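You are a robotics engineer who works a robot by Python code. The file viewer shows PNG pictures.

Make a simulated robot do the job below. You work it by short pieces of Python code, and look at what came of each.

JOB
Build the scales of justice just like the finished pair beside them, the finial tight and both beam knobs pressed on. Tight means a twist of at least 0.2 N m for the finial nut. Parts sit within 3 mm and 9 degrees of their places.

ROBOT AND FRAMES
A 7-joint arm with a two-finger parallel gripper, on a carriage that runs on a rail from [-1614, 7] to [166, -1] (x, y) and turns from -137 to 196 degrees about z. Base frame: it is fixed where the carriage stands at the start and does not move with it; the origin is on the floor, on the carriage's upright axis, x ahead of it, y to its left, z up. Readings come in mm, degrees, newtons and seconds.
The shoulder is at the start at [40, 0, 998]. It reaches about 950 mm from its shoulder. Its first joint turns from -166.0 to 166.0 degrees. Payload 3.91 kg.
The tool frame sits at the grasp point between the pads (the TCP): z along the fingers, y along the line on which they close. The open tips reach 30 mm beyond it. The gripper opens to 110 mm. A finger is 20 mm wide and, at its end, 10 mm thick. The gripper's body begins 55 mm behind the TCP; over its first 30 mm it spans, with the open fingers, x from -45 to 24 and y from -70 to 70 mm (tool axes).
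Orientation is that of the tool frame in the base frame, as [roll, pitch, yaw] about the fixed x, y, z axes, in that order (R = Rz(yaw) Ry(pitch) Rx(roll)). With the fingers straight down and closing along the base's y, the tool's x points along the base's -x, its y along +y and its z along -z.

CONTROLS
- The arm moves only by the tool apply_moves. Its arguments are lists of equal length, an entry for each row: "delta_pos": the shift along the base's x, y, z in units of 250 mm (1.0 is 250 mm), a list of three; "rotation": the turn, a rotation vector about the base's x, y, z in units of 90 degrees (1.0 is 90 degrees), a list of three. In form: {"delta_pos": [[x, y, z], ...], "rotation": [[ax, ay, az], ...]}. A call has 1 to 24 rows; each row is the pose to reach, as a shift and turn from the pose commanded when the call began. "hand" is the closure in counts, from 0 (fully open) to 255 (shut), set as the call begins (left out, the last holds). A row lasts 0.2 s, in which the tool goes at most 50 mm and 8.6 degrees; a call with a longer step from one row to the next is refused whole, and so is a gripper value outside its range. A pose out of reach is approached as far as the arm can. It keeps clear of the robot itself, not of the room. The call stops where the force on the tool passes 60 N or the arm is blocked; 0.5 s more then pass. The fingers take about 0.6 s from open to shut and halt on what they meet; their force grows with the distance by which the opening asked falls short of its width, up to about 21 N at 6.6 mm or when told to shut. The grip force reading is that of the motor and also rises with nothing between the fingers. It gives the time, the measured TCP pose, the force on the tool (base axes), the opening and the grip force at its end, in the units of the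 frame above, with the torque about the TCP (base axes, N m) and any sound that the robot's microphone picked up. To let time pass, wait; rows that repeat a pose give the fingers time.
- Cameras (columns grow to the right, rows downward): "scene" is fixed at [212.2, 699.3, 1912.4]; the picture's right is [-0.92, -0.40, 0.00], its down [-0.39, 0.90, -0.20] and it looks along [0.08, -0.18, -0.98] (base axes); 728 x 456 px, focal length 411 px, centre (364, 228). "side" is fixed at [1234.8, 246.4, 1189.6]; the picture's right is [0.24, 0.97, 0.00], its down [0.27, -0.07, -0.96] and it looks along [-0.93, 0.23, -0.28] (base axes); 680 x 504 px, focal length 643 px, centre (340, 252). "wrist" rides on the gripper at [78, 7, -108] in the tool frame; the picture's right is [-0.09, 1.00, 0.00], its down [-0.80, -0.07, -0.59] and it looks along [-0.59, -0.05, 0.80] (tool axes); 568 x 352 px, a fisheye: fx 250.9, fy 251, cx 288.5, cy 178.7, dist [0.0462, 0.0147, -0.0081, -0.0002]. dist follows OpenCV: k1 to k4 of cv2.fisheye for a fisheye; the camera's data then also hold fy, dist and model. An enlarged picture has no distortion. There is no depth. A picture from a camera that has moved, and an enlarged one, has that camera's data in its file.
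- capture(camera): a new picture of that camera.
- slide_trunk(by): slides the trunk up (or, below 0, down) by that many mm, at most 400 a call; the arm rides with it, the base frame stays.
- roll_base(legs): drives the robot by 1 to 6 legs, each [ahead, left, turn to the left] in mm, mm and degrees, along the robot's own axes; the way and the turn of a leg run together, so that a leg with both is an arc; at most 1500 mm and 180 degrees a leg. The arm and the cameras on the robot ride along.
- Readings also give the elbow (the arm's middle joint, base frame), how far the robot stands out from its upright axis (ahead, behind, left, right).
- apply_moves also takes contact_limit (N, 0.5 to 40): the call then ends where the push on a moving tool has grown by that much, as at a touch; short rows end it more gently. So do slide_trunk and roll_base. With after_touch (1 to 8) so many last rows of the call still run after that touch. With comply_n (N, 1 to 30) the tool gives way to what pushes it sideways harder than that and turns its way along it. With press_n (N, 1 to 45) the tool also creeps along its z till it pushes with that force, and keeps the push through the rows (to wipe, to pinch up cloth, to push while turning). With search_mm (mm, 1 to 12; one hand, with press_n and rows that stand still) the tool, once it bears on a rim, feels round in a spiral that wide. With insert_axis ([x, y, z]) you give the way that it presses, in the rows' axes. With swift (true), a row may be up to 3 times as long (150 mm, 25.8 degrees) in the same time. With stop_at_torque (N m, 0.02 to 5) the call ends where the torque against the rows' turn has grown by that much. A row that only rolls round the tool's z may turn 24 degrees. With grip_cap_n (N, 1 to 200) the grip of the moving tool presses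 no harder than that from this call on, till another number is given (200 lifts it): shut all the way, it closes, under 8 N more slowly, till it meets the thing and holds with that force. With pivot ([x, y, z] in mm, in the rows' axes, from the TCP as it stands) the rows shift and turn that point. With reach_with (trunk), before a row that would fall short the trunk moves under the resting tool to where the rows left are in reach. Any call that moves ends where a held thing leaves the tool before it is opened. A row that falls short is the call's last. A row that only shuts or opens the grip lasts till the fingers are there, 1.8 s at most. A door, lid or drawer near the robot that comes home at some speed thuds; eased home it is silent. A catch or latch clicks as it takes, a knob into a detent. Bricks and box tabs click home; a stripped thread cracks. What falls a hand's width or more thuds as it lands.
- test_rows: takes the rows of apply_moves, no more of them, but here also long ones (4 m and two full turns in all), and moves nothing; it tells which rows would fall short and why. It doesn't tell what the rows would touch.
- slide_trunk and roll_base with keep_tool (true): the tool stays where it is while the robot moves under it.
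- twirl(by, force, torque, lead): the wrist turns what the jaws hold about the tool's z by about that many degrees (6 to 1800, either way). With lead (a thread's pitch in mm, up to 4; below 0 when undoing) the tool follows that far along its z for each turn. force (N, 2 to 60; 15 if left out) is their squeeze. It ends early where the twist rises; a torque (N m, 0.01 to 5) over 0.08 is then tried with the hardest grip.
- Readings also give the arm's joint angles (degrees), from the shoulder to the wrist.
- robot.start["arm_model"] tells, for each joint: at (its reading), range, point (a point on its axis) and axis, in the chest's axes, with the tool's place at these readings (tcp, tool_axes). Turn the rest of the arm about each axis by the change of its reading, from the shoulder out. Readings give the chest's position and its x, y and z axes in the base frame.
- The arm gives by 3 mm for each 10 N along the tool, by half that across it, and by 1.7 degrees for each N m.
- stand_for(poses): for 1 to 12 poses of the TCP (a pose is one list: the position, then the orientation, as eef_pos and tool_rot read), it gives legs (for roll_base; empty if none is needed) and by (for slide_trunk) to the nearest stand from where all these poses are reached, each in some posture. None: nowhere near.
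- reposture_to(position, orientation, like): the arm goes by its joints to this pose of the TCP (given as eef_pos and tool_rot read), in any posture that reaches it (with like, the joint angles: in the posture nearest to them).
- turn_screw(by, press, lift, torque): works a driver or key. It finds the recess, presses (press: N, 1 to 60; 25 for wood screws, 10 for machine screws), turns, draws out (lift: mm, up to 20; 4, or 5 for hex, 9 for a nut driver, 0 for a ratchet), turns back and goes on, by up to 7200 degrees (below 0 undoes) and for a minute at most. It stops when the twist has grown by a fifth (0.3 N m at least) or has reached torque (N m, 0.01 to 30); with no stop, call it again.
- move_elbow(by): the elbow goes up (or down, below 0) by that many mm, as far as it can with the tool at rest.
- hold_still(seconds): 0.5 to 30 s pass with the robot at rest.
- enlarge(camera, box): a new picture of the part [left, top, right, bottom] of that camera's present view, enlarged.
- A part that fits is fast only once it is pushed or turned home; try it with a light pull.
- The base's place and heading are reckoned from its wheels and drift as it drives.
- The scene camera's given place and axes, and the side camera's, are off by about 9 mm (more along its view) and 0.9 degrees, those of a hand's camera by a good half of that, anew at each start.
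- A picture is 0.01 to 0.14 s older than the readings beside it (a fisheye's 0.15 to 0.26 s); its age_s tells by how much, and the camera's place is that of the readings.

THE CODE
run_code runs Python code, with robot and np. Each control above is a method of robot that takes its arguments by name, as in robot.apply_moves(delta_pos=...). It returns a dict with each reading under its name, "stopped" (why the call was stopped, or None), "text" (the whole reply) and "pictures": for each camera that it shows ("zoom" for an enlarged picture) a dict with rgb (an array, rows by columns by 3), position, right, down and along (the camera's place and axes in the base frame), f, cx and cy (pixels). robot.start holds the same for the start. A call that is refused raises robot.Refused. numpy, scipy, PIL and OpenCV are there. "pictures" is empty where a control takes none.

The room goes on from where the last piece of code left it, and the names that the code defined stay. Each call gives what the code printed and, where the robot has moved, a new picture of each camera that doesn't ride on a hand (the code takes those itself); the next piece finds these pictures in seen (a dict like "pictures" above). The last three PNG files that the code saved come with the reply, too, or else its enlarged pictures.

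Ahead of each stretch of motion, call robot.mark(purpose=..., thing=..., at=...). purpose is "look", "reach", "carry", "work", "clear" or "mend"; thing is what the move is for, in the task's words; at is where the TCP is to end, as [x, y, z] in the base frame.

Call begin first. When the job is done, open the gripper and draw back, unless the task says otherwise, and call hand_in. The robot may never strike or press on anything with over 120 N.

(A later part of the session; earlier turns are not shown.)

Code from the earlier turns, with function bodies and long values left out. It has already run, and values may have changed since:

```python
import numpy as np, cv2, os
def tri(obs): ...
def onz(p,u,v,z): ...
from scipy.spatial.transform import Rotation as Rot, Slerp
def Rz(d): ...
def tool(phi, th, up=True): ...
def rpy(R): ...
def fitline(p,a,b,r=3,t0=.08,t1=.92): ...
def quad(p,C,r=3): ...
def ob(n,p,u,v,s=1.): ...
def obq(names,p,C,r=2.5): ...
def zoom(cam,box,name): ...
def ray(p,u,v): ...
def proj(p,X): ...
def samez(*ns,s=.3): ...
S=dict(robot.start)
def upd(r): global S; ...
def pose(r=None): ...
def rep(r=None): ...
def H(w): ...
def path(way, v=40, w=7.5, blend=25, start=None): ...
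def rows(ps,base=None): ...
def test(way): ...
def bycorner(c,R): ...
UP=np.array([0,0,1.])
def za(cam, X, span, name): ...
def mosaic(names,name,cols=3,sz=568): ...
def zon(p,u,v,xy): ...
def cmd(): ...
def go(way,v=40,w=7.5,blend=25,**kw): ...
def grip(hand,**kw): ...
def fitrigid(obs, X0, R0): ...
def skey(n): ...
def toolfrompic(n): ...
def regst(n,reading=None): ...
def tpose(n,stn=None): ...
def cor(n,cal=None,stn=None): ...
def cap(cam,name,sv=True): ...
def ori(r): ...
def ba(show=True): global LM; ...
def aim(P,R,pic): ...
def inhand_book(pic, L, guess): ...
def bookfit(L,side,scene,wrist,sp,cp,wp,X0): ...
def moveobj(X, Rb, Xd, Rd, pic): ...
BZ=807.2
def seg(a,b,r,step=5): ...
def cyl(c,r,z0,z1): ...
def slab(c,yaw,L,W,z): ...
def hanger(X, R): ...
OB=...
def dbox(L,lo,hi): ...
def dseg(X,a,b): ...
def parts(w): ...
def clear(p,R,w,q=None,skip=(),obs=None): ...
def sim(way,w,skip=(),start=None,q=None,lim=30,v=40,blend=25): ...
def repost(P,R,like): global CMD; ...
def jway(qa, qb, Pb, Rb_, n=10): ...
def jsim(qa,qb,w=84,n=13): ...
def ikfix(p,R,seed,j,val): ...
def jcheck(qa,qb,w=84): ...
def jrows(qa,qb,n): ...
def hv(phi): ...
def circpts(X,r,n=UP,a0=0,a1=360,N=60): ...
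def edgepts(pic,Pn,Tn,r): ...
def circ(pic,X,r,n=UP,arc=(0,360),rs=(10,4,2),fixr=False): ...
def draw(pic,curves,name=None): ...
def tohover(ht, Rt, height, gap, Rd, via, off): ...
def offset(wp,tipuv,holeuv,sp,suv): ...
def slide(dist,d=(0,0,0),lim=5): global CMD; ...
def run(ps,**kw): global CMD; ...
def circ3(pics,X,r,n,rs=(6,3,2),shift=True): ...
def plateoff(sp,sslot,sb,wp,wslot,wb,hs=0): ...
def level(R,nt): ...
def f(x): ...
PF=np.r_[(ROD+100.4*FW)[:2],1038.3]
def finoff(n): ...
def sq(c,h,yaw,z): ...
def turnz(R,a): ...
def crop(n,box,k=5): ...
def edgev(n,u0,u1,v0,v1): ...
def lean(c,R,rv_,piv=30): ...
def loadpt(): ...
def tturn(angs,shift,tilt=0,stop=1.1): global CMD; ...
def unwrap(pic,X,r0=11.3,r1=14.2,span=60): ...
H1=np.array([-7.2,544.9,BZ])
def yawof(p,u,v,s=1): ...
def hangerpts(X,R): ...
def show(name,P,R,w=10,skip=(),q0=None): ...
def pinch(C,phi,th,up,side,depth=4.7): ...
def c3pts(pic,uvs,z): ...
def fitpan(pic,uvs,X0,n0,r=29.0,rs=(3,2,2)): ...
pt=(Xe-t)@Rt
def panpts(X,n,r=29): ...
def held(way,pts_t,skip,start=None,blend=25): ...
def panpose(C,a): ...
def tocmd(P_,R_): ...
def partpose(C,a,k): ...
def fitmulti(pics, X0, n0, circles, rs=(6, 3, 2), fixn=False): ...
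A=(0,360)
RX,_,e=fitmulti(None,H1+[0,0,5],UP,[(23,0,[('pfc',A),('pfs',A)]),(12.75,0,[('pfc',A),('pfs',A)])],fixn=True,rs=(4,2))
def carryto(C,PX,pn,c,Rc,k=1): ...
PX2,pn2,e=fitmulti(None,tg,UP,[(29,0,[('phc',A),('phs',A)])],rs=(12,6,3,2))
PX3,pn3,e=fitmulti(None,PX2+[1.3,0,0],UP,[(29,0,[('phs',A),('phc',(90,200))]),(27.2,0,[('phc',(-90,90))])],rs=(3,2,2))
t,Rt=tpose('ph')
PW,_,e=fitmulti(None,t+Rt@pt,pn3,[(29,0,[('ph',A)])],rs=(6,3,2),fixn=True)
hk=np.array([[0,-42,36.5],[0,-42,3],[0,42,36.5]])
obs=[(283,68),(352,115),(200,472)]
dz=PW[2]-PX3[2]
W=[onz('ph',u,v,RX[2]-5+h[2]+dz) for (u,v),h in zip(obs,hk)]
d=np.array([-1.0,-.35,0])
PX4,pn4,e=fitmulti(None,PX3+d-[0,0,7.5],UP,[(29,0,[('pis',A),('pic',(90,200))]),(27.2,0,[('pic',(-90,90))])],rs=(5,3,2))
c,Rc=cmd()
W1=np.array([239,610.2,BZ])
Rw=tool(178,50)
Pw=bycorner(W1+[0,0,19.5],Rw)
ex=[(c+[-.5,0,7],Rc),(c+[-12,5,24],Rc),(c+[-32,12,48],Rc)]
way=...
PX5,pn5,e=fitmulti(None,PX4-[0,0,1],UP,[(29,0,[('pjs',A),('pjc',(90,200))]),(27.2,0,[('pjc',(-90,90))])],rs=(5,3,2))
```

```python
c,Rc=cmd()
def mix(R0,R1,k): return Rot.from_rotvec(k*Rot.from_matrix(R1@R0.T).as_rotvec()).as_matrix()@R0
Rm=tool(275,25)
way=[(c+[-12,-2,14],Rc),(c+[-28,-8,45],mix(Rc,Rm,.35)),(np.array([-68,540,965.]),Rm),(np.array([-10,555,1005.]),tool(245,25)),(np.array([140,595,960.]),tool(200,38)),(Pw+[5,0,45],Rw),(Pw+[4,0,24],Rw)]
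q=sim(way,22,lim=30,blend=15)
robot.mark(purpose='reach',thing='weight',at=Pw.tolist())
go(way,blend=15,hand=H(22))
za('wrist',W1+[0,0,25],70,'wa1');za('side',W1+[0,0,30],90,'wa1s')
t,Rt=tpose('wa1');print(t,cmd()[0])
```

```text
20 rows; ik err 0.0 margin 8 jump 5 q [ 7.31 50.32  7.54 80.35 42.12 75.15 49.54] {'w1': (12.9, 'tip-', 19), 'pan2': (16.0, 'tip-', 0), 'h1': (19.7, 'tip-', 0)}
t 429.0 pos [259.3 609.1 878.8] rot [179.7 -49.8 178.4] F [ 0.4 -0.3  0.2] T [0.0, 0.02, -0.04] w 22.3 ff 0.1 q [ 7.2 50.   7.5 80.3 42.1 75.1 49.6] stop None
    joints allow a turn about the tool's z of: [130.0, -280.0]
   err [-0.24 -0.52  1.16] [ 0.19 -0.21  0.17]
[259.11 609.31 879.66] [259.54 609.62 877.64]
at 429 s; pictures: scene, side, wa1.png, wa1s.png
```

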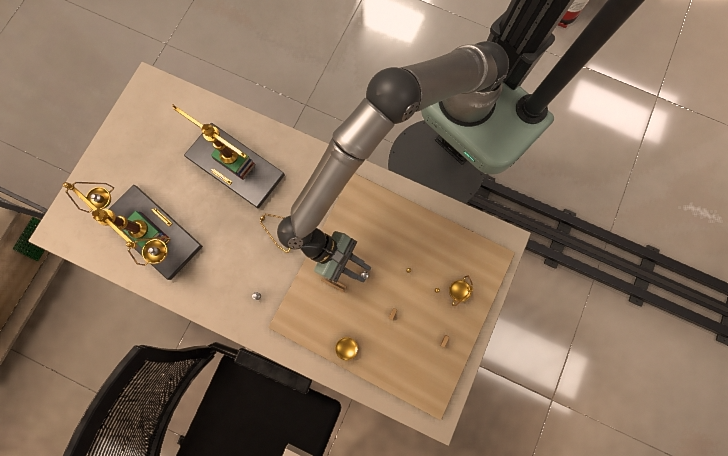

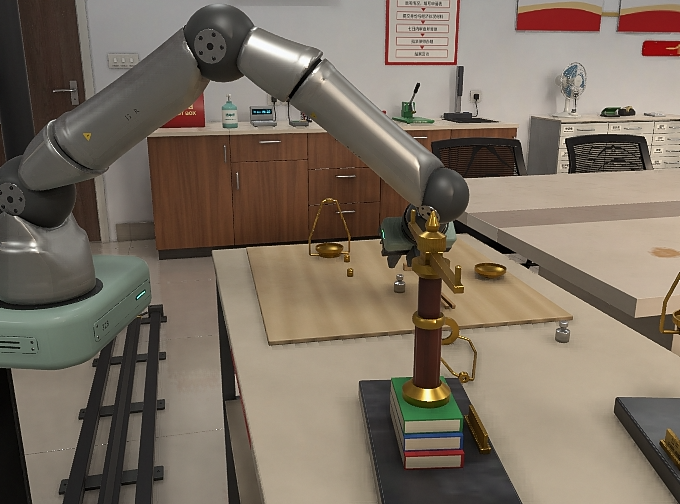

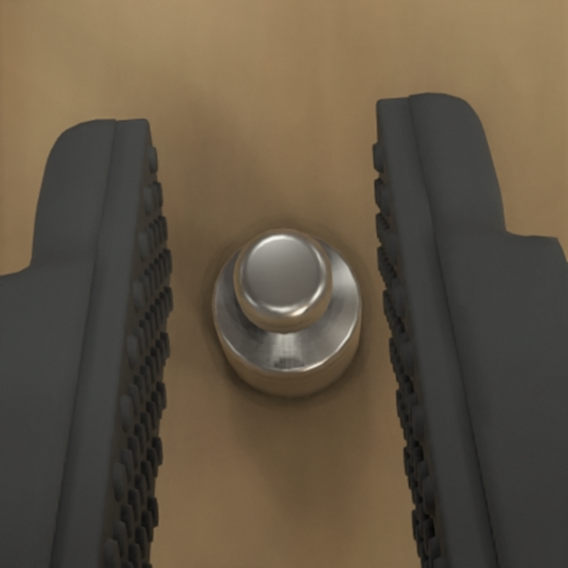

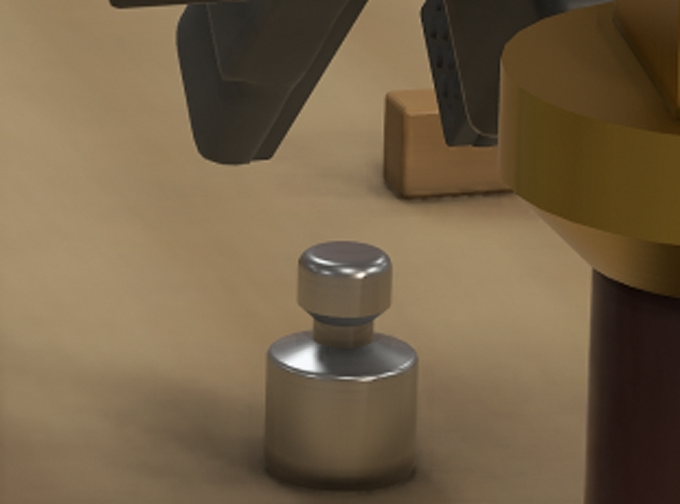

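```python
X,r_=c3pts('wa1',[(213,307),(361,305),(288,373)],BZ+16);print(X,r_)
X,r_,e=circ('wa1',X,r_,rs=(3,2));print(X,r_,e,onz('wa1',283,270,BZ+29.7),tri([('wa1',283,270),('wa1s',346,253)]))
Pw2=bycorner([X[0]-1,X[1],BZ+19.8],Rw);P,R=aim(Pw2,Rw,'wa1');print(P)
go([(P+[0,0,10],R),(P,R)],v=20)
za('wrist',W1+[0,0,25],60,'wa2');za('side',W1+[0,0,25],80,'wa2s')
t,Rt=tpose('wa2');print(t+Rt@[-10,0,30]-[X[0],X[1],BZ])
```

```text
[238.34 610.48 823.2 ] 9.824651641881761
[238.29 610.27 823.2 ] 9.689565852112429 0.5786248102547118 [238.14 610.57 836.9 ] (array([238.27, 610.9 , 836.84]), [np.float64(0.35398022011010627), np.float64(0.3539802201100493)])
[254.26 610.01 851.93]
t 430.1 pos [252.9 609.6 852.4] rot [-180.   -50.2  178.2] F [-0.1  0.5  0.3] T [0.01, 0.0, 0.02] w 22.3 ff 0.0 q [ 6.8 52.5  7.8 80.6 42.5 73.1 48.1] stop None
    joints allow a turn about the tool's z of: [130.0, -280.0]
   err [-1.36 -0.41  0.47] [0.25 0.02 0.3 ]
[-1.48  0.18 18.82]
at 430 s; pictures: scene, side, wa2.png, wa2s.png
```

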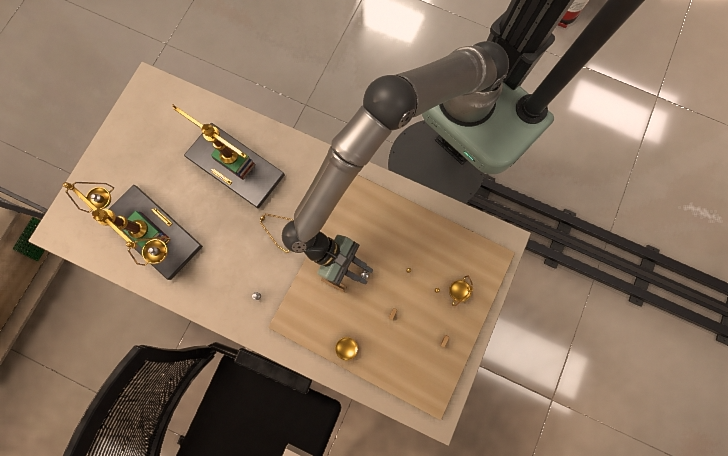

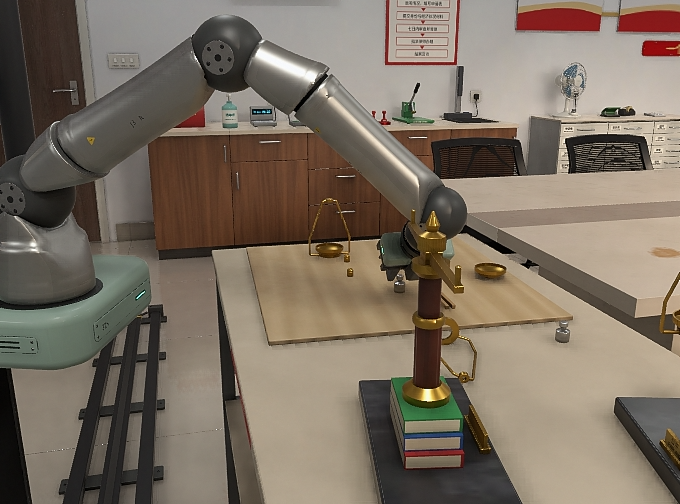

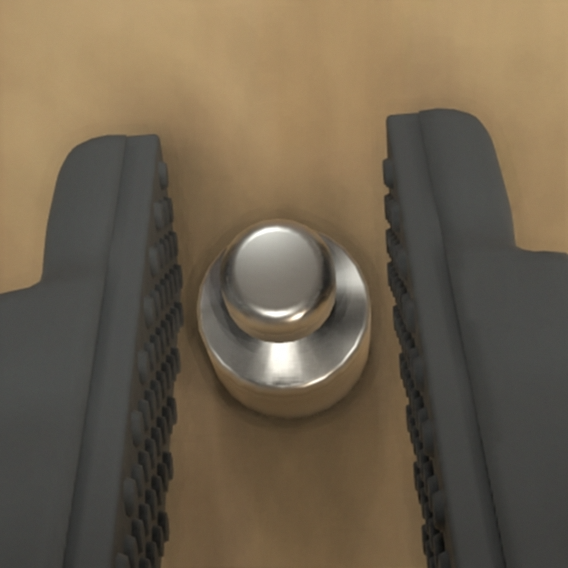

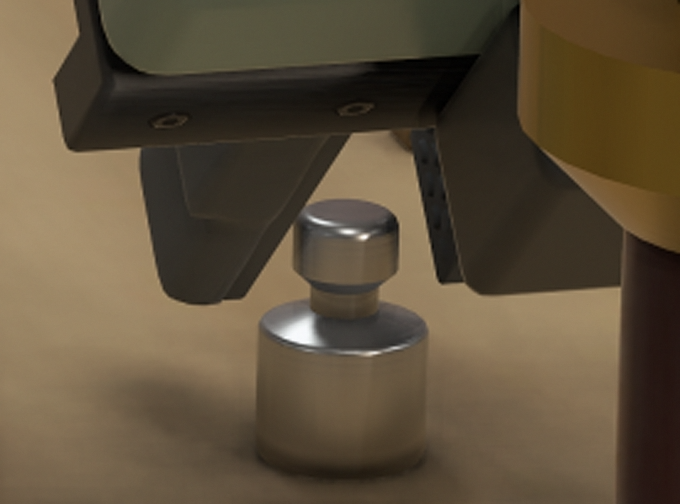

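```python
grip(255)
za('wrist',W1+[0,0,25],60,'wa3');t,Rt=tpose('wa3')
Xw,r_,e=circ('wa3',[X[0],X[1],BZ+16],9.7,rs=(6,3,2));print(Xw,r_,e)
c,Rc=cmd();wb=np.array([Xw[0],Xw[1],BZ]);dw=c-wb
WT=np.array([np.r_[(wb+[0,0,h]-c)@Rc,r] for h,r in((7,9.8),(12,9.8),(25,6))])
tg=np.array([PX5[0],PX5[1],PX5[2]+3.5])
way=[(c+[0,0,22],Rc),(c+[-25,-12,34],Rc),(tg+dw+[85,0,5],Rc),(tg+dw+[10,0,2],Rc),(tg+dw,Rc)]
q=sim(way,12,lim=30,skip=('w1',),blend=15);held(way,WT,('w1',),blend=15)
robot.mark(purpose='carry',thing='weight',at=(tg+dw-[0,0,15]).tolist())
go(way[:3]+[(tg+dw+[42,0,3],Rc)],blend=15,v=36)
za('wrist',PX5+[15,0,15],130,'wa4');za('side',PX5+[0,0,25],130,'wa4s');za('scene',PX5+[15,0,15],140,'wa4c')
```

```text
t 430.6 pos [252.9 609.7 852.4] rot [179.9 -50.2 178.2] F [ 0.2 -0.4 -0.1] T [0.03, 0.03, -0.02] w 11.2 ff 21.0 q [ 6.8 52.5  7.8 80.6 42.6 73.  48.1] stop None
    mean force: [-0.17, 0.0, -0.21] | joints allow a turn about the tool's z of: [130.0, -280.0]
   err [-1.36 -0.31  0.47] [0.32 0.02 0.22]
[238.66 610.31 823.2 ] 9.868802251969118 0.7208730510796704
9 rows; ik err 0.0 margin 40 jump 6 q [ -7.75  39.18  17.96 106.8   56.74  48.57  49.61] {'k2': (27.8, 'tip+', 6), 'pan2': (22.5, 'tip+', 8), 'h1': (6.3, 'fin-', 8)}
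held part {'k1': (19.1, 4), 'k2': (15.7, 6), 'pan2': (7.4, 7), 'h1': (16.9, 7)}
t 432.9 pos [ 48.1 547.9 877.3] rot [-180.   -50.2  178.2] F [-0.1 -0.3 -1.4] T [0.05, 0.01, -0.03] w 11.2 ff 20.9 q [ -4.4  38.9  16.5 106.1  54.2  52.2  48.5] stop None
    joints allow a turn about the tool's z of: [130.0, -310.0]
   err [-1.87  3.18  0.8 ] [0.25 0.02 0.3 ]
at 433 s; pictures: scene, side, wa4.png, wa4s.png, wa4c.png
```

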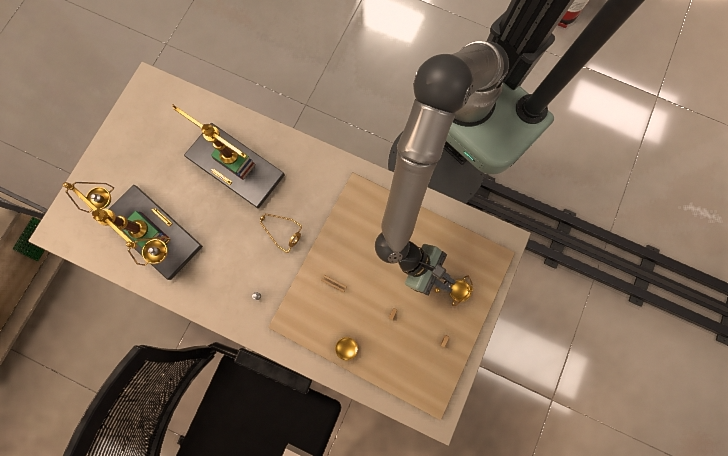

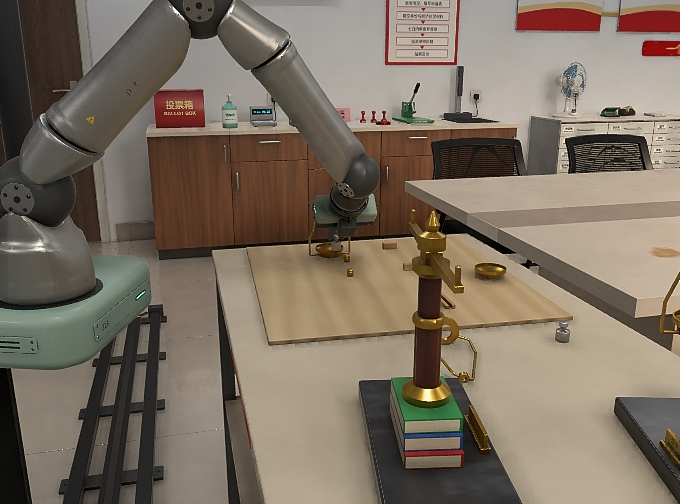

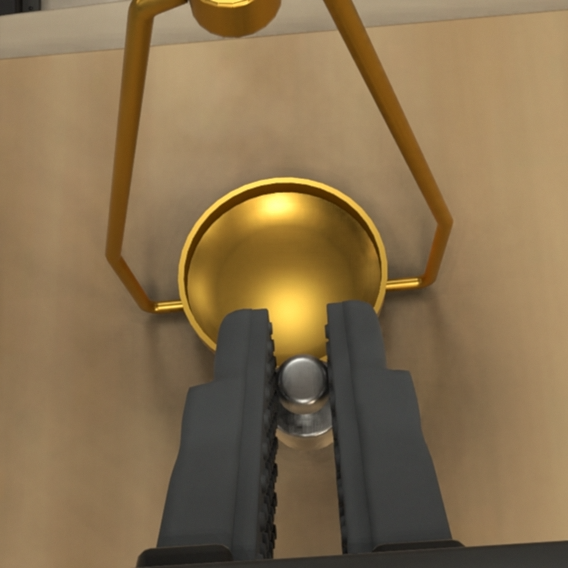

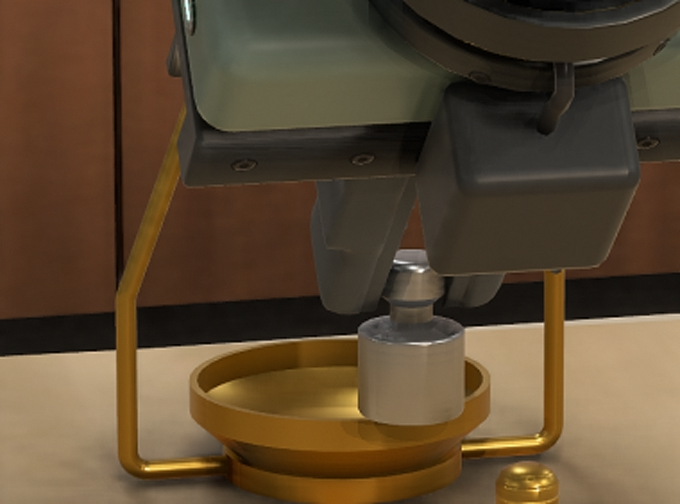

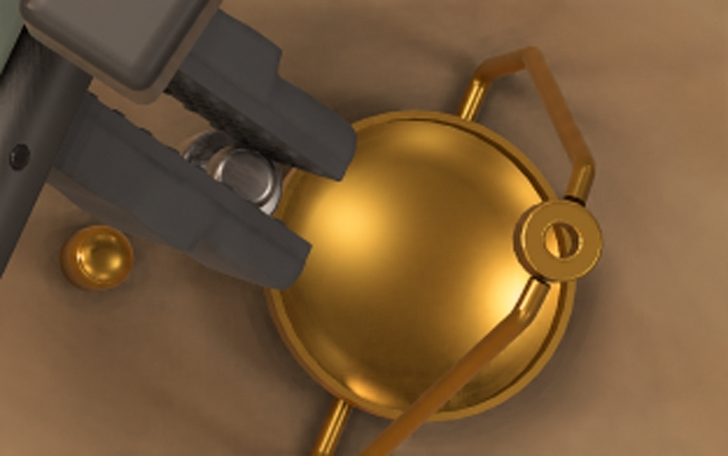

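```python
Tw,res=tri([('wa4c',246,179),('wa4',303,380)]);print('top',Tw,res)
Bs=zon('wa4s',411,408,Tw);print('bottom by side',Bs)
Xp,r_=c3pts('wa4',[(179,278),(285,178),(388,272)],PX5[2]);Xp,r_,e=circ('wa4',Xp,r_,rs=(2,2),arc=(90,270));print('pan by wrist',Xp,r_,e)
Tww=onz('wa4',303,380,Bs[2]+29.7);Twc=onz('wa4c',246,179,Bs[2]+29.7)
print('wrist offset',Xp-Tww,'fixed offset',PX5-Twc,PX5-Bs)
d=((Xp-Tww)+(PX5-Twc))/2;d[2]=PX5[2]+1.0-Bs[2]
c,Rc=cmd();print(d)
go([(c+d*[.55,1,0]+[0,0,-1],Rc),(c+d*[.95,1,.5],Rc),(c+d,Rc)],v=16,blend=8)
za('wrist',PX5+[0,0,15],110,'wa5');za('side',PX5+[0,0,15],110,'wa5s');za('scene',PX5+[0,0,15],110,'wa5c')
```

```text
top [ 33.79 548.15 858.6 ] [np.float64(0.19067897656841365), np.float64(0.19067897656823057)]
bottom by side [ 33.88 548.53 830.6 ]
pan by wrist [ -9.04 544.29 825.27] 29.28543408391578 0.07265036311481872
wrist offset [-43.22  -3.75 -35.03] fixed offset [-41.84  -3.53 -35.03] [-41.52  -3.51  -5.33]
[-42.53  -3.64  -4.33]
t 434.3 pos [  6.5 541.8 873.4] rot [-180.   -50.2  178.2] F [ 0.4 -0.4  0. ] T [0.01, -0.05, -0.03] w 11.2 ff 21.2 q [ -7.5  39.1  18.4 107.2  56.8  48.1  49.2] stop None
    joints allow a turn about the tool's z of: [130.0, -310.0]
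   err [-0.94  0.72  1.23] [0.25 0.02 0.3 ]
at 434 s; pictures: scene, side, wa5.png, wa5s.png, wa5c.png
```

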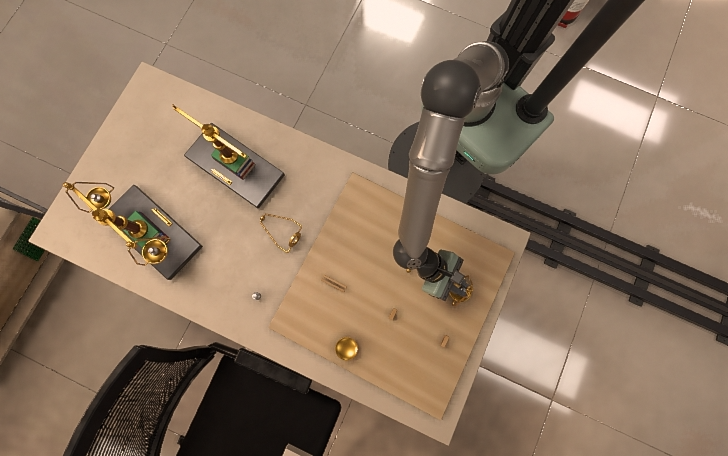

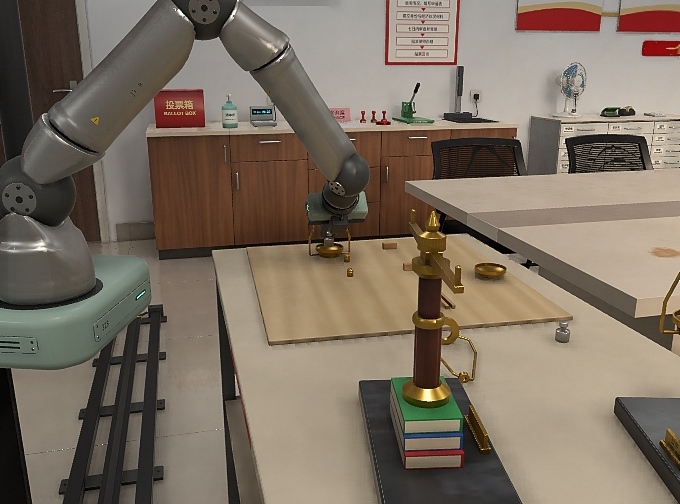

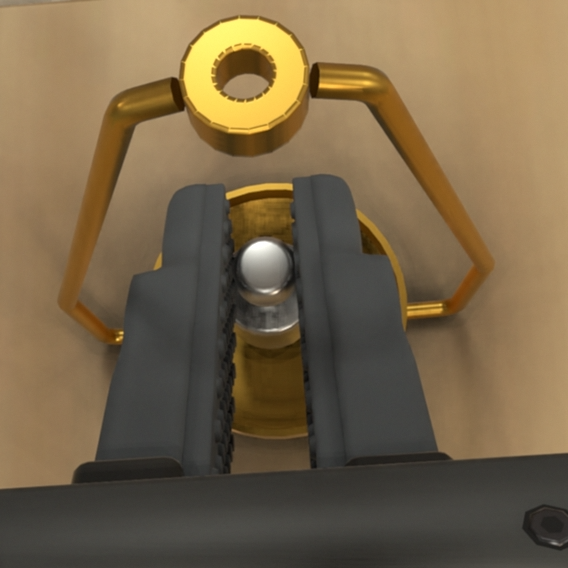

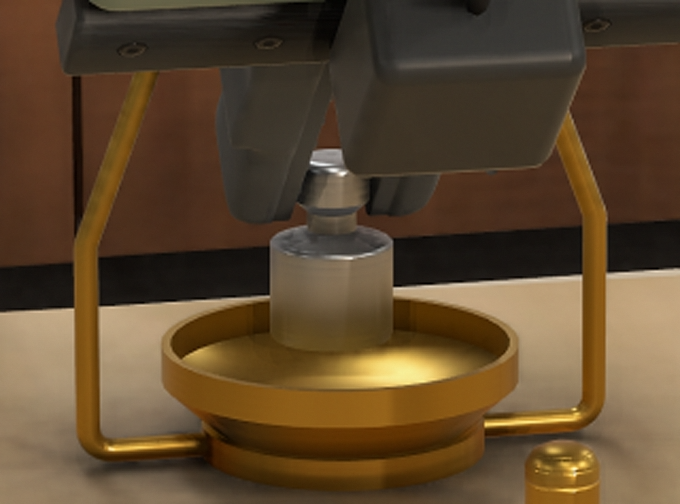

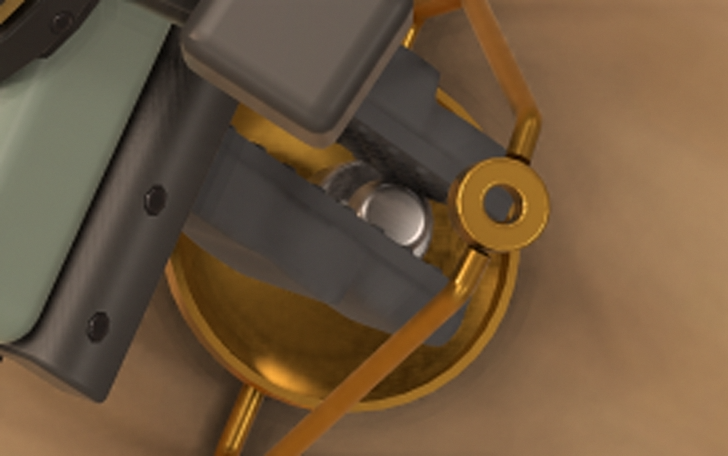

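```python
Bs=zon('wa5s',331,336,PX5);Twc=onz('wa5c',394,216,Bs[2]+28.5);print(PX5-Bs,PX5-Twc)
Xp,r_=c3pts('wa5',[(270,183),(407,310),(265,438)],PX5[2]);Tww=onz('wa5',265,265,Bs[2]+28.5);print(Xp,r_,Xp-Tww)
d=((Xp-Tww)+(PX5-Twc))/2*[.6,.6,0];print(d)
c,Rc=cmd()
run([(c+d*min(1,k/6)+[0,0,-k],Rc) for k in (3,6,8,10,11.5,13,14.5,16)],contact_limit=2.5)
za('wrist',PX5+[0,0,10],110,'wa6');za('side',PX5+[0,0,10],110,'wa6s');za('scene',PX5+[0,0,10],110,'wa6c');print(S['text'][:200])
```

```text
[ 0.36  1.52 -0.89] [  0.76   1.77 -29.39]
[ -7.89 543.12 825.27] 29.57651918297044 [  0.64   0.43 -29.39]
[ 0.42  0.66 -0.  ]
t 436.4 pos [  7.  544.5 859.9] rot [179.9 -50.2 178.2] F [0.1 0.3 0.2] T [0.05, 0.0, -0.01] w 11.2 ff 21.2 q [ -7.5  40.7  18.5 106.8  57.   47.3  48. ] stop stopped in row 8: the force on the tool changed by as much as was asked; the commanded pose now lies on the row's line, as far along as the tool got
    joints allow a turn about the tool's z of: [130.0, -310.0] | stopped in row 8: the force on the tool changed by as much as was asked; the commanded pose now lies on the row's line, as far along as the tool got
t: 436.4
eef_pos: [7.0, 544.5, 859.9]
tool_rot: [179.9, -50.2, 178.2]
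contact_force: [0.1, 0.3, 0.2]
wrist_torque: [0.05, 0.0, -0.01]
width: 11.2
finger_force: 21.2
joint angles: [-7.5, 40.7, 18.5, 10
at 436 s; pictures: scene, side, wa6.png, wa6s.png, wa6c.png
```

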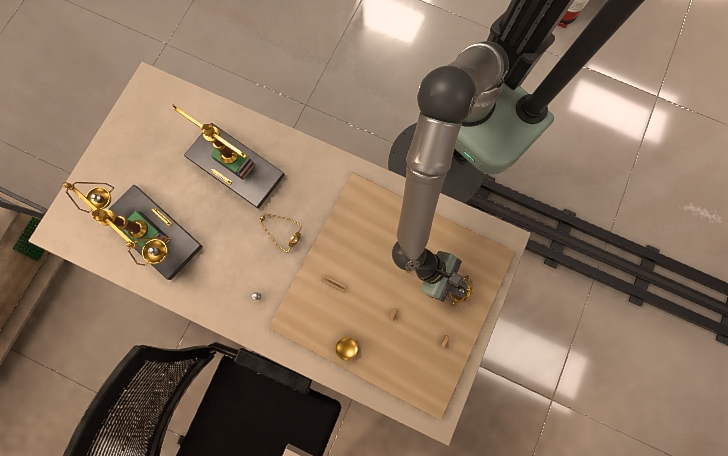

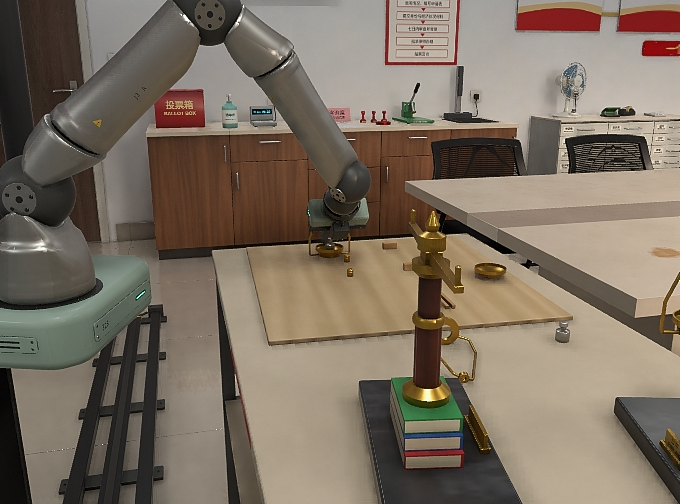

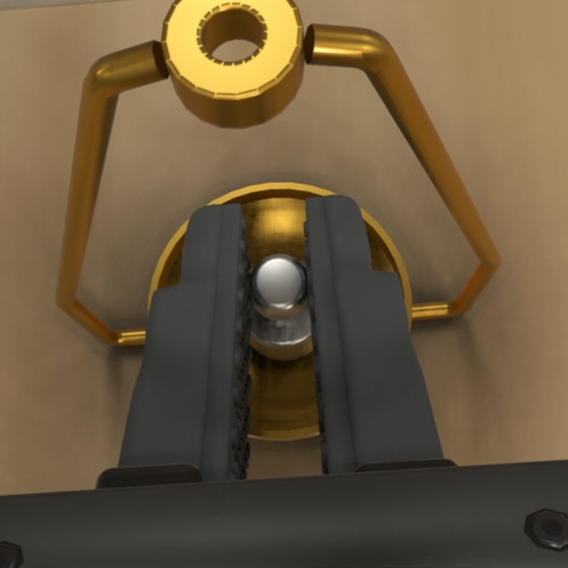

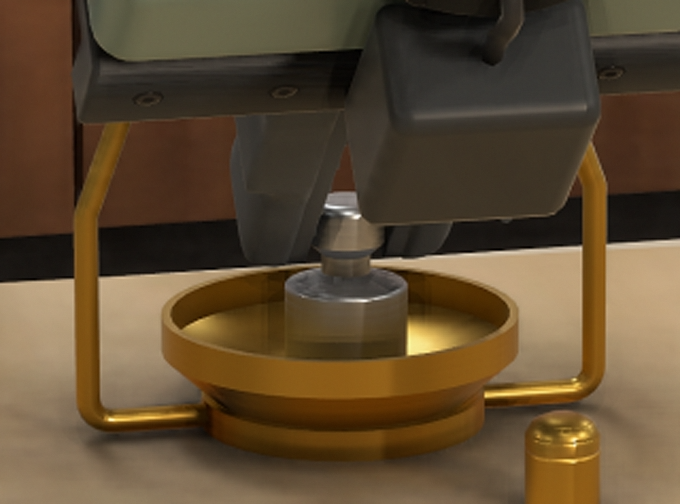

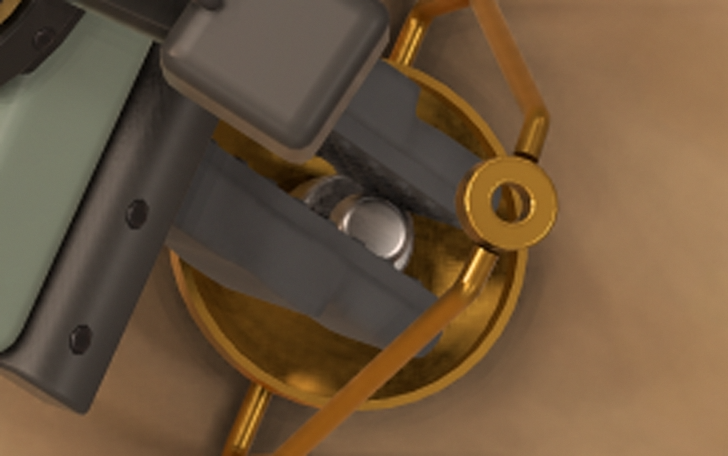

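```python
c,Rc=pose()
robot.mark(purpose='clear',thing='weight',at=(c+[62,0,22]).tolist())
CMD=None
run([(c,Rc),(c,Rc)],hand=H(17))
EY=np.array([RX[0],RX[1],919.0]);TH=27
Re=tool(89,TH,False)
def eyegrip(E,R,he=.8,lat=5):
    h=R[:,2]*[1,1,0];h/=np.linalg.norm(h);th=np.arccos(-R[2,2])
    return bycorner(E-h*lat+[0,0,he-lat*np.tan(th)],R)
Pe=eyegrip(EY,Re)
OB['w1']=np.array([[*RX[:2],z_,r_] for z_,r_ in((820,9.8),(824,9.8),(837,6))])
ex=[(c+[6,0,5],Rc),(c+[30,0,12],Rc),(c+[62,0,24],Rc)]
way=[(np.array([85,530,960.]),tool(205,25)),(np.array([30,522,1000.]),mix(tool(250,0),Re,.6)),(Pe+[0,-4,40],Re),(Pe+[0,0,20],Re)]
q=sim(ex+way,17,lim=30,blend=12);q=sim(ex+way+[(Pe,Re)],26,lim=30,blend=12)
go(ex,v=22,blend=10)
za('side',PX5+[0,0,15],110,'wa7s');za('scene',PX5+[0,0,15],110,'wa7c')
```

```text
t 437.1 pos [  7.6 543.  860.3] rot [179.9 -50.2 178.2] F [-0.5  1.1  1.4] T [0.04, -0.01, 0.03] w 17.1 ff 0.1 q [ -7.4  40.7  18.5 106.9  57.1  47.3  47.9] stop None
    mean force: [-0.39, -0.12, -0.03] | joints allow a turn about the tool's z of: [130.0, -310.0]
   err [ 0.6 -1.5  0.4] [0. 0. 0.]
20 rows; ik err 0.0 margin 34 jump 7 q [-37.9   16.88   8.41 113.02 -30.04  28.94  50.03] {'k2': (28.7, 'tip+', 1), 'w1': (5.6, 'tip-', 0), 'pan2': (13.8, 'tip+', 0), 'h1': (13.2, 'fin-', 0)}
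20 rows; ik err 0.0 margin 33 jump 8 q [-39.32  18.61   6.78 114.22 -32.37  26.23  52.75] {'k2': (28.6, 'tip+', 1), 'w1': (9.5, 'tip-', 0), 'pan2': (13.4, 'tip-', 0), 'h1': (5.8, 'tip-', 19)}
t 438.6 pos [ 68.3 544.5 883.9] rot [179.9 -50.2 178.2] F [ 0.2 -0.4 -1.8] T [0.0, 0.01, -0.01] w 17.1 ff 0.1 q [ -2.5  37.6  15.8 106.6  53.1  54.3  48.1] stop None
    joints allow a turn about the tool's z of: [130.0, -310.0]
   err [-0.7  0.   0. ] [ 0.  0. -0.]
at 439 s; pictures: scene, side, wa7s.png, wa7c.png
```

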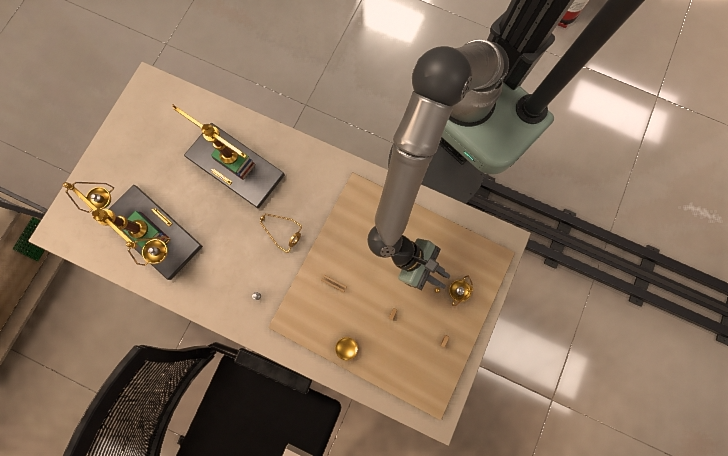

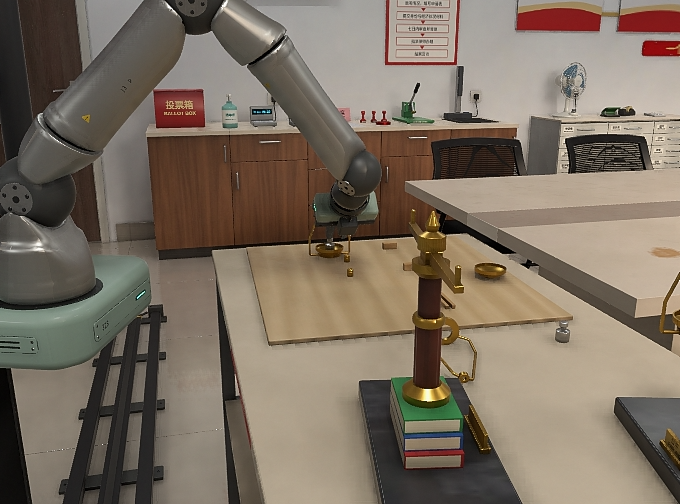

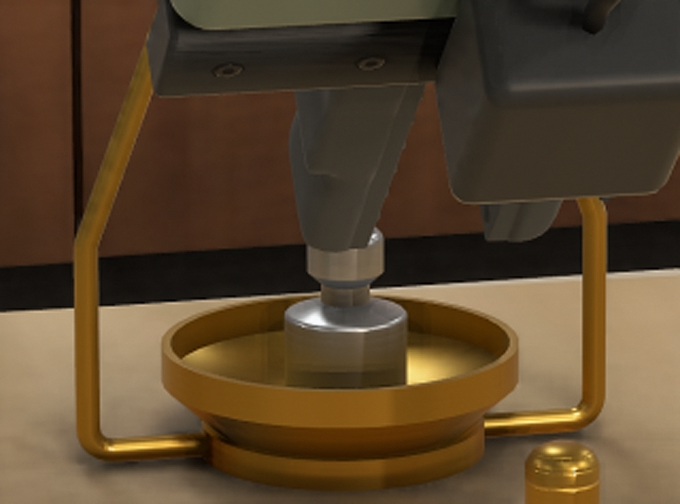

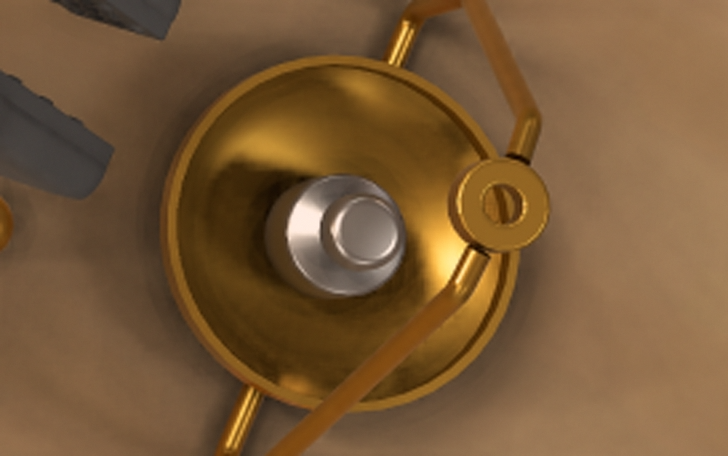

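```python
zs=zon('wa7s',346,317,PX5)[2];print('shoulder z',zs)
Xw,r_,e=circ('wa7c',onz('wa7c',346,235,zs),9.5,rs=(4,2));print('weight off',Xw-PX5,r_,e,'side',zon('wa7s',346,317,PX5)-PX5)
robot.mark(purpose='reach',thing='hanger',at=Pe.tolist())
go(way,hand=H(28),blend=15)
za('wrist',EY+[0,0,3],70,'ey1');za('side',EY+[0,0,15],100,'ey1s');za('scene',EY,140,'ey1c');w=cap('wrist','ey1w')
t,Rt=tpose('ey1');print(t,cmd()[0])
```

```text
shoulder z 829.3397374272416
weight off [0.03 0.59 4.07] 9.671845399164118 0.42423183357617916 side [0.21 0.85 4.07]
t 442.7 pos [ -9.5 533.2 969.3] rot [179.8  27.3 -90.9] F [ 0.6 -1.7  0.3] T [0.01, 0.0, -0.04] w 28.1 ff 0.2 q [-38.   16.4   8.5 113.6 -30.6  28.5  50.7] stop None
    joints allow a turn about the tool's z of: [200.0, -250.0]
   err [-1.81 -2.28  0.78] [0.3  0.17 0.19]
[ -8.63 533.46 969.13] [ -7.69 535.48 968.52]
at 443 s; pictures: scene, side, ey1s.png, ey1c.png, ey1w.png
```

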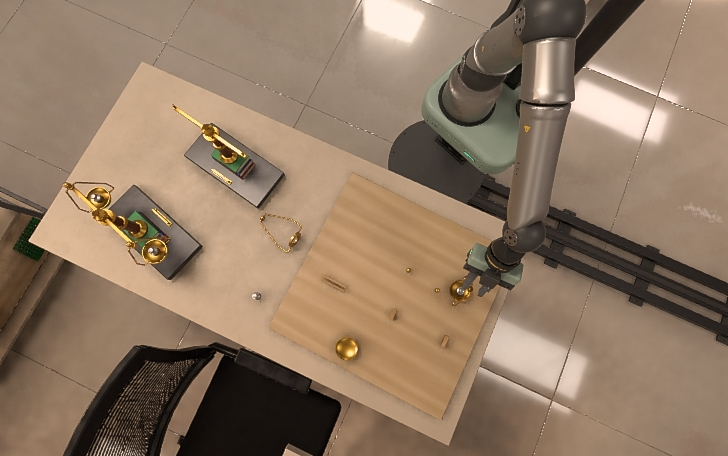

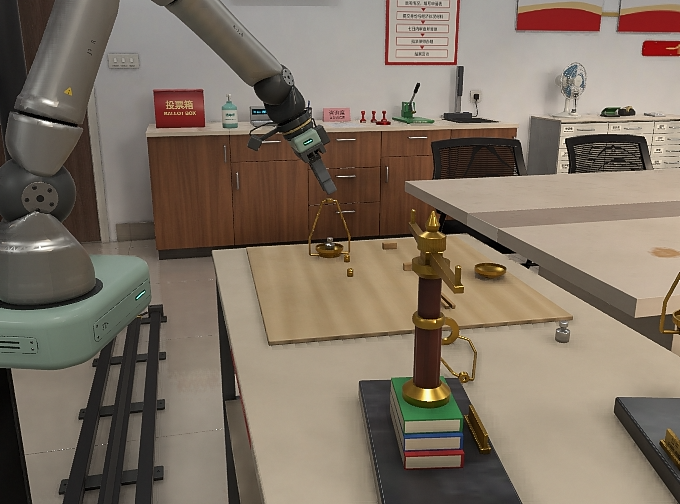

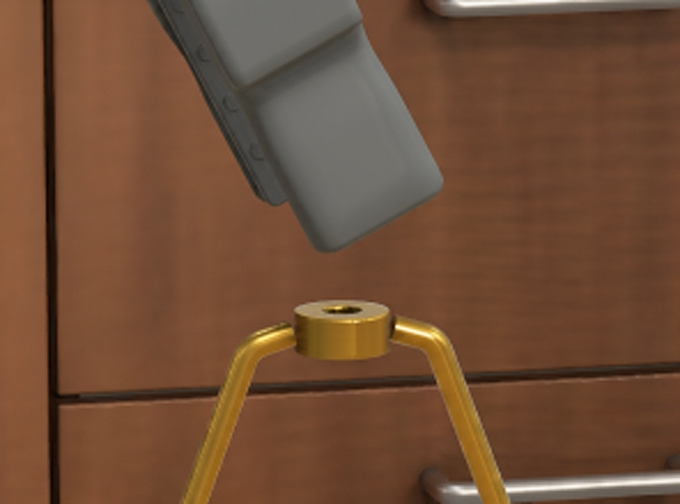

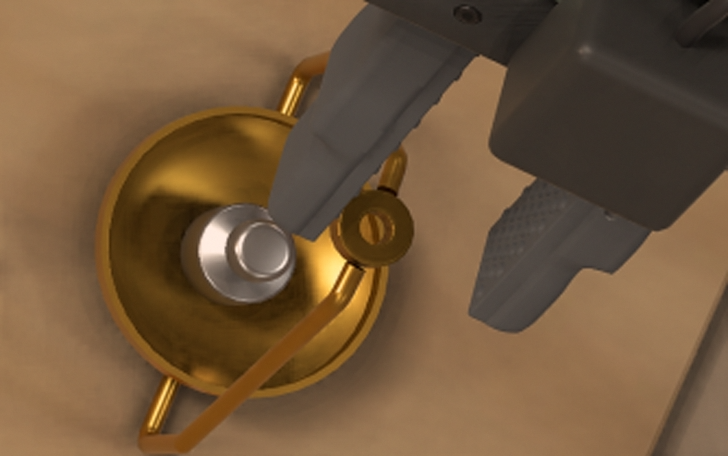

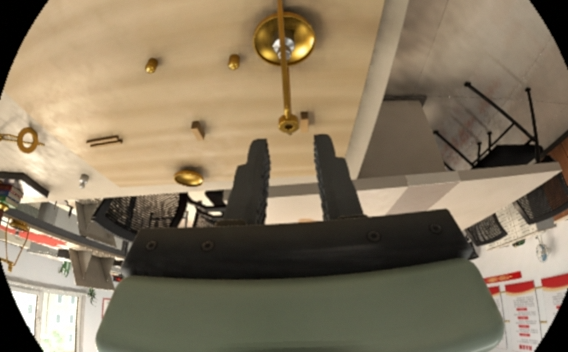

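```python
E1,res=tri([('ey1s',342,309),('ey1c',377,227)]);print(E1,res)
Ew,r_,e=circ('ey1',E1,7.2,rs=(14,6,3,2));print(Ew,r_,e)
draw('ey1',[circpts(Ew,r_)[0]],'d1')
# fingertip in the side picture against kinematics
t,Rt=tpose('ey1')
ft=np.array([[x,s*14,z_] for s in(1,-1) for x,z_ in [(a,30) for a in np.linspace(-10,10,11)]+[(10,b) for b in np.linspace(10,30,11)]])
draw('ey1s',[t+ft@Rt.T,circpts(E1,7.2)[0],circpts(E1-[0,0,6],7.2)[0]],'d2')
```

```text
[ -8.09 545.29 925.42] [np.float64(0.32842635838777196), np.float64(0.3284263583880808)]
[ -7.95 544.7  925.42] 7.010467520667291 0.24447554274243427
at 443 s; pictures: d1.png, d2.png
```

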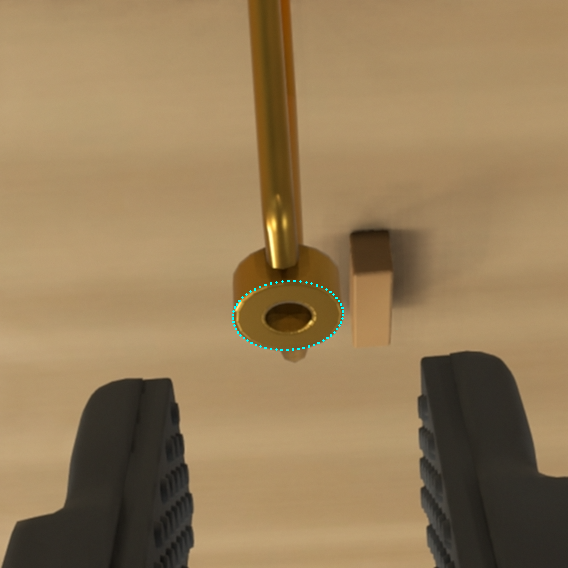

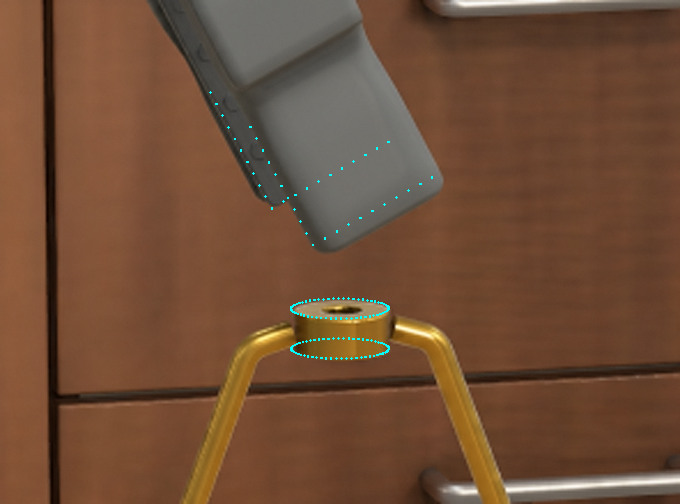

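```python
EY=np.array([-8.0,545.1,919.3])
P,R=aim(eyegrip(EY,Re,he=.6),Re,'ey1');print(P-cmd()[0])
go([(P+[0,0,10],R),(P,R)],v=16)
za('wrist',EY+[0,0,3],60,'ey2');za('side',EY+[0,0,5],70,'ey2s')
t,Rt=tpose('ey2');Ew,r_,e=circ('ey2',EY+[0,0,6],7.1,rs=(14,6,3,2));print(Ew,r_,e,'in tool',(Ew-t)@Rt,'corner',t+Rt@[10,0,30]-EY)
```

```text
[  0.46   1.93 -20.51]
t 443.6 pos [ -5.4 535.2 950.6] rot [180.   26.9 -90.8] F [-0.4 -0.6  0.6] T [0.01, 0.02, -0.01] w 28.1 ff 0.0 q [-38.7  18.4   7.3 114.1 -32.2  26.6  52.4] stop None
    joints allow a turn about the tool's z of: [200.0, -250.0]
   err [ 1.83 -2.21  2.59] [0.2  0.19 0.32]
[ -6.96 544.08 925.3 ] 6.948952969955723 0.2604250392497747 in tool [ 3.54  0.63 26.72] corner [ 1.61 -5.3   0.15]
at 444 s; pictures: scene, side, ey2.png, ey2s.png
```

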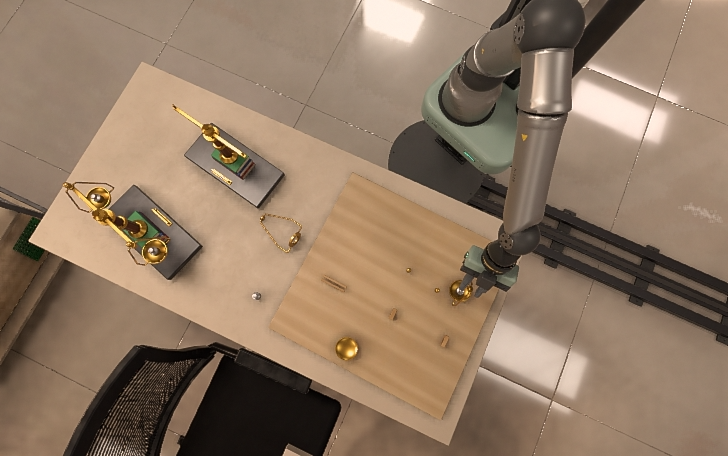

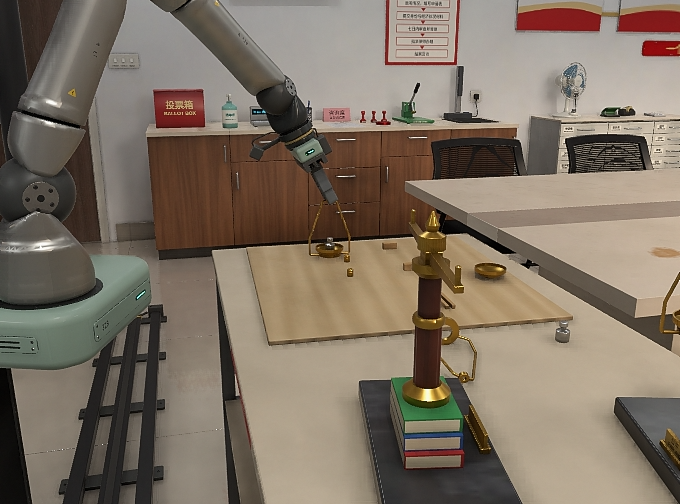

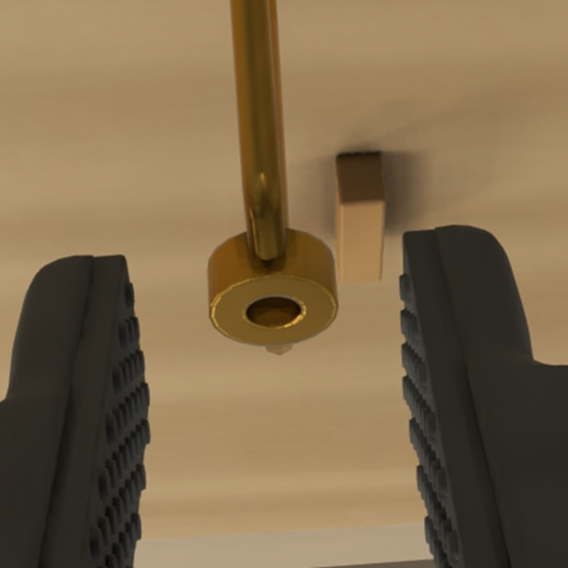

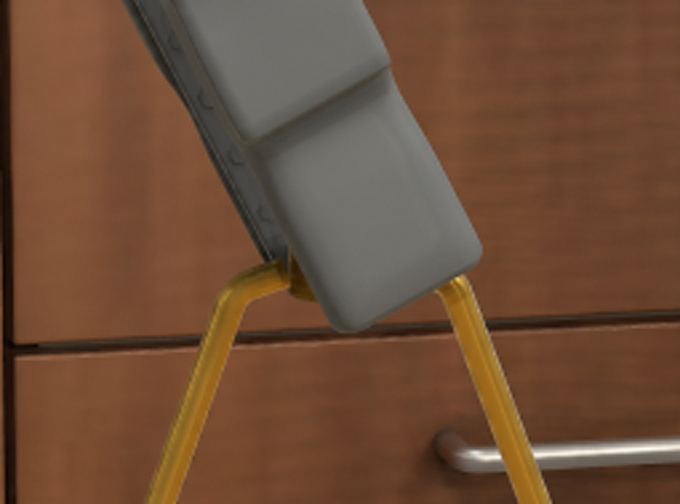

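```python
c,Rc=cmd()
run([(c+[-.3,0,-1.9],Rc)])
za('wrist',EY+[0,0,3],60,'ey3');t,Rt=tpose('ey3');Ew,r_,e=circ('ey3',EY+[0,0,6],7.1,rs=(14,6,3,2));print(Ew,r_,e,'in tool',(Ew-t)@Rt)
grip(255)
robot.mark(purpose='carry',thing='hanger',at=eyegrip(PF-[0,0,15],tool(79.35,TH,False)).tolist())
c,Rc=cmd();go([(c+[0,0,30],Rc)],v=12)
za('wrist',EY+[0,0,33],60,'ey4');za('side',EY+[0,0,-30],220,'ey4s');za('scene',EY+[0,0,-30],160,'ey4c');print(S['text'][:200])
```

```text
t 444.0 pos [ -8.5 535.  946.8] rot [-179.9   26.9  -90.9] F [-0.1  0.3  0.4] T [0.0, 0.0, -0.01] w 28.1 ff 0.0 q [-39.   18.8   7.1 114.1 -32.6  26.3  52.9] stop None
    joints allow a turn about the tool's z of: [200.0, -250.0]
   err [-0.97 -2.41  0.69] [0.2  0.1  0.18]
[ -7.07 543.47 925.3 ] 6.957248708702933 0.22079116070810645 in tool [ 2.65 -0.65 23.6 ]
t 444.6 pos [ -8.5 534.9 946.7] rot [180.   26.9 -90.9] F [0.4 0.  0.3] T [0.02, 0.05, 0.01] w 13.2 ff 21.2 q [-39.   18.8   7.1 114.1 -32.6  26.2  52.9] stop None
    mean force: [-0.5, -0.19, 0.32] | joints allow a turn about the tool's z of: [200.0, -250.0]
   err [-0.97 -2.51  0.59] [0.2  0.19 0.22]
t 445.9 pos [ -8.9 535.5 976.9] rot [-179.8   26.9  -90.9] F [-0.3 -1.  -1.9] T [-0.01, -0.01, -0.03] w 13.2 ff 21.2 q [-37.1  16.2   9.2 112.3 -28.9  30.3  48.5] stop None
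    joints allow a turn about the tool's z of: [200.0, -250.0]
   err [-1.37 -1.91  0.79] [0.2  0.02 0.13]
t: 445.9
eef_pos: [-8.9, 535.5, 976.9]
tool_rot: [-179.8, 26.9, -90.9]
contact_force: [-0.3, -1.0, -1.9]
wrist_torque: [-0.01, -0.01, -0.03]
width: 13.2
finger_force: 21.2
joint angles: [-37.1, 16.2,
at 446 s; pictures: scene, side, ey4.png, ey4s.png, ey4c.png
```

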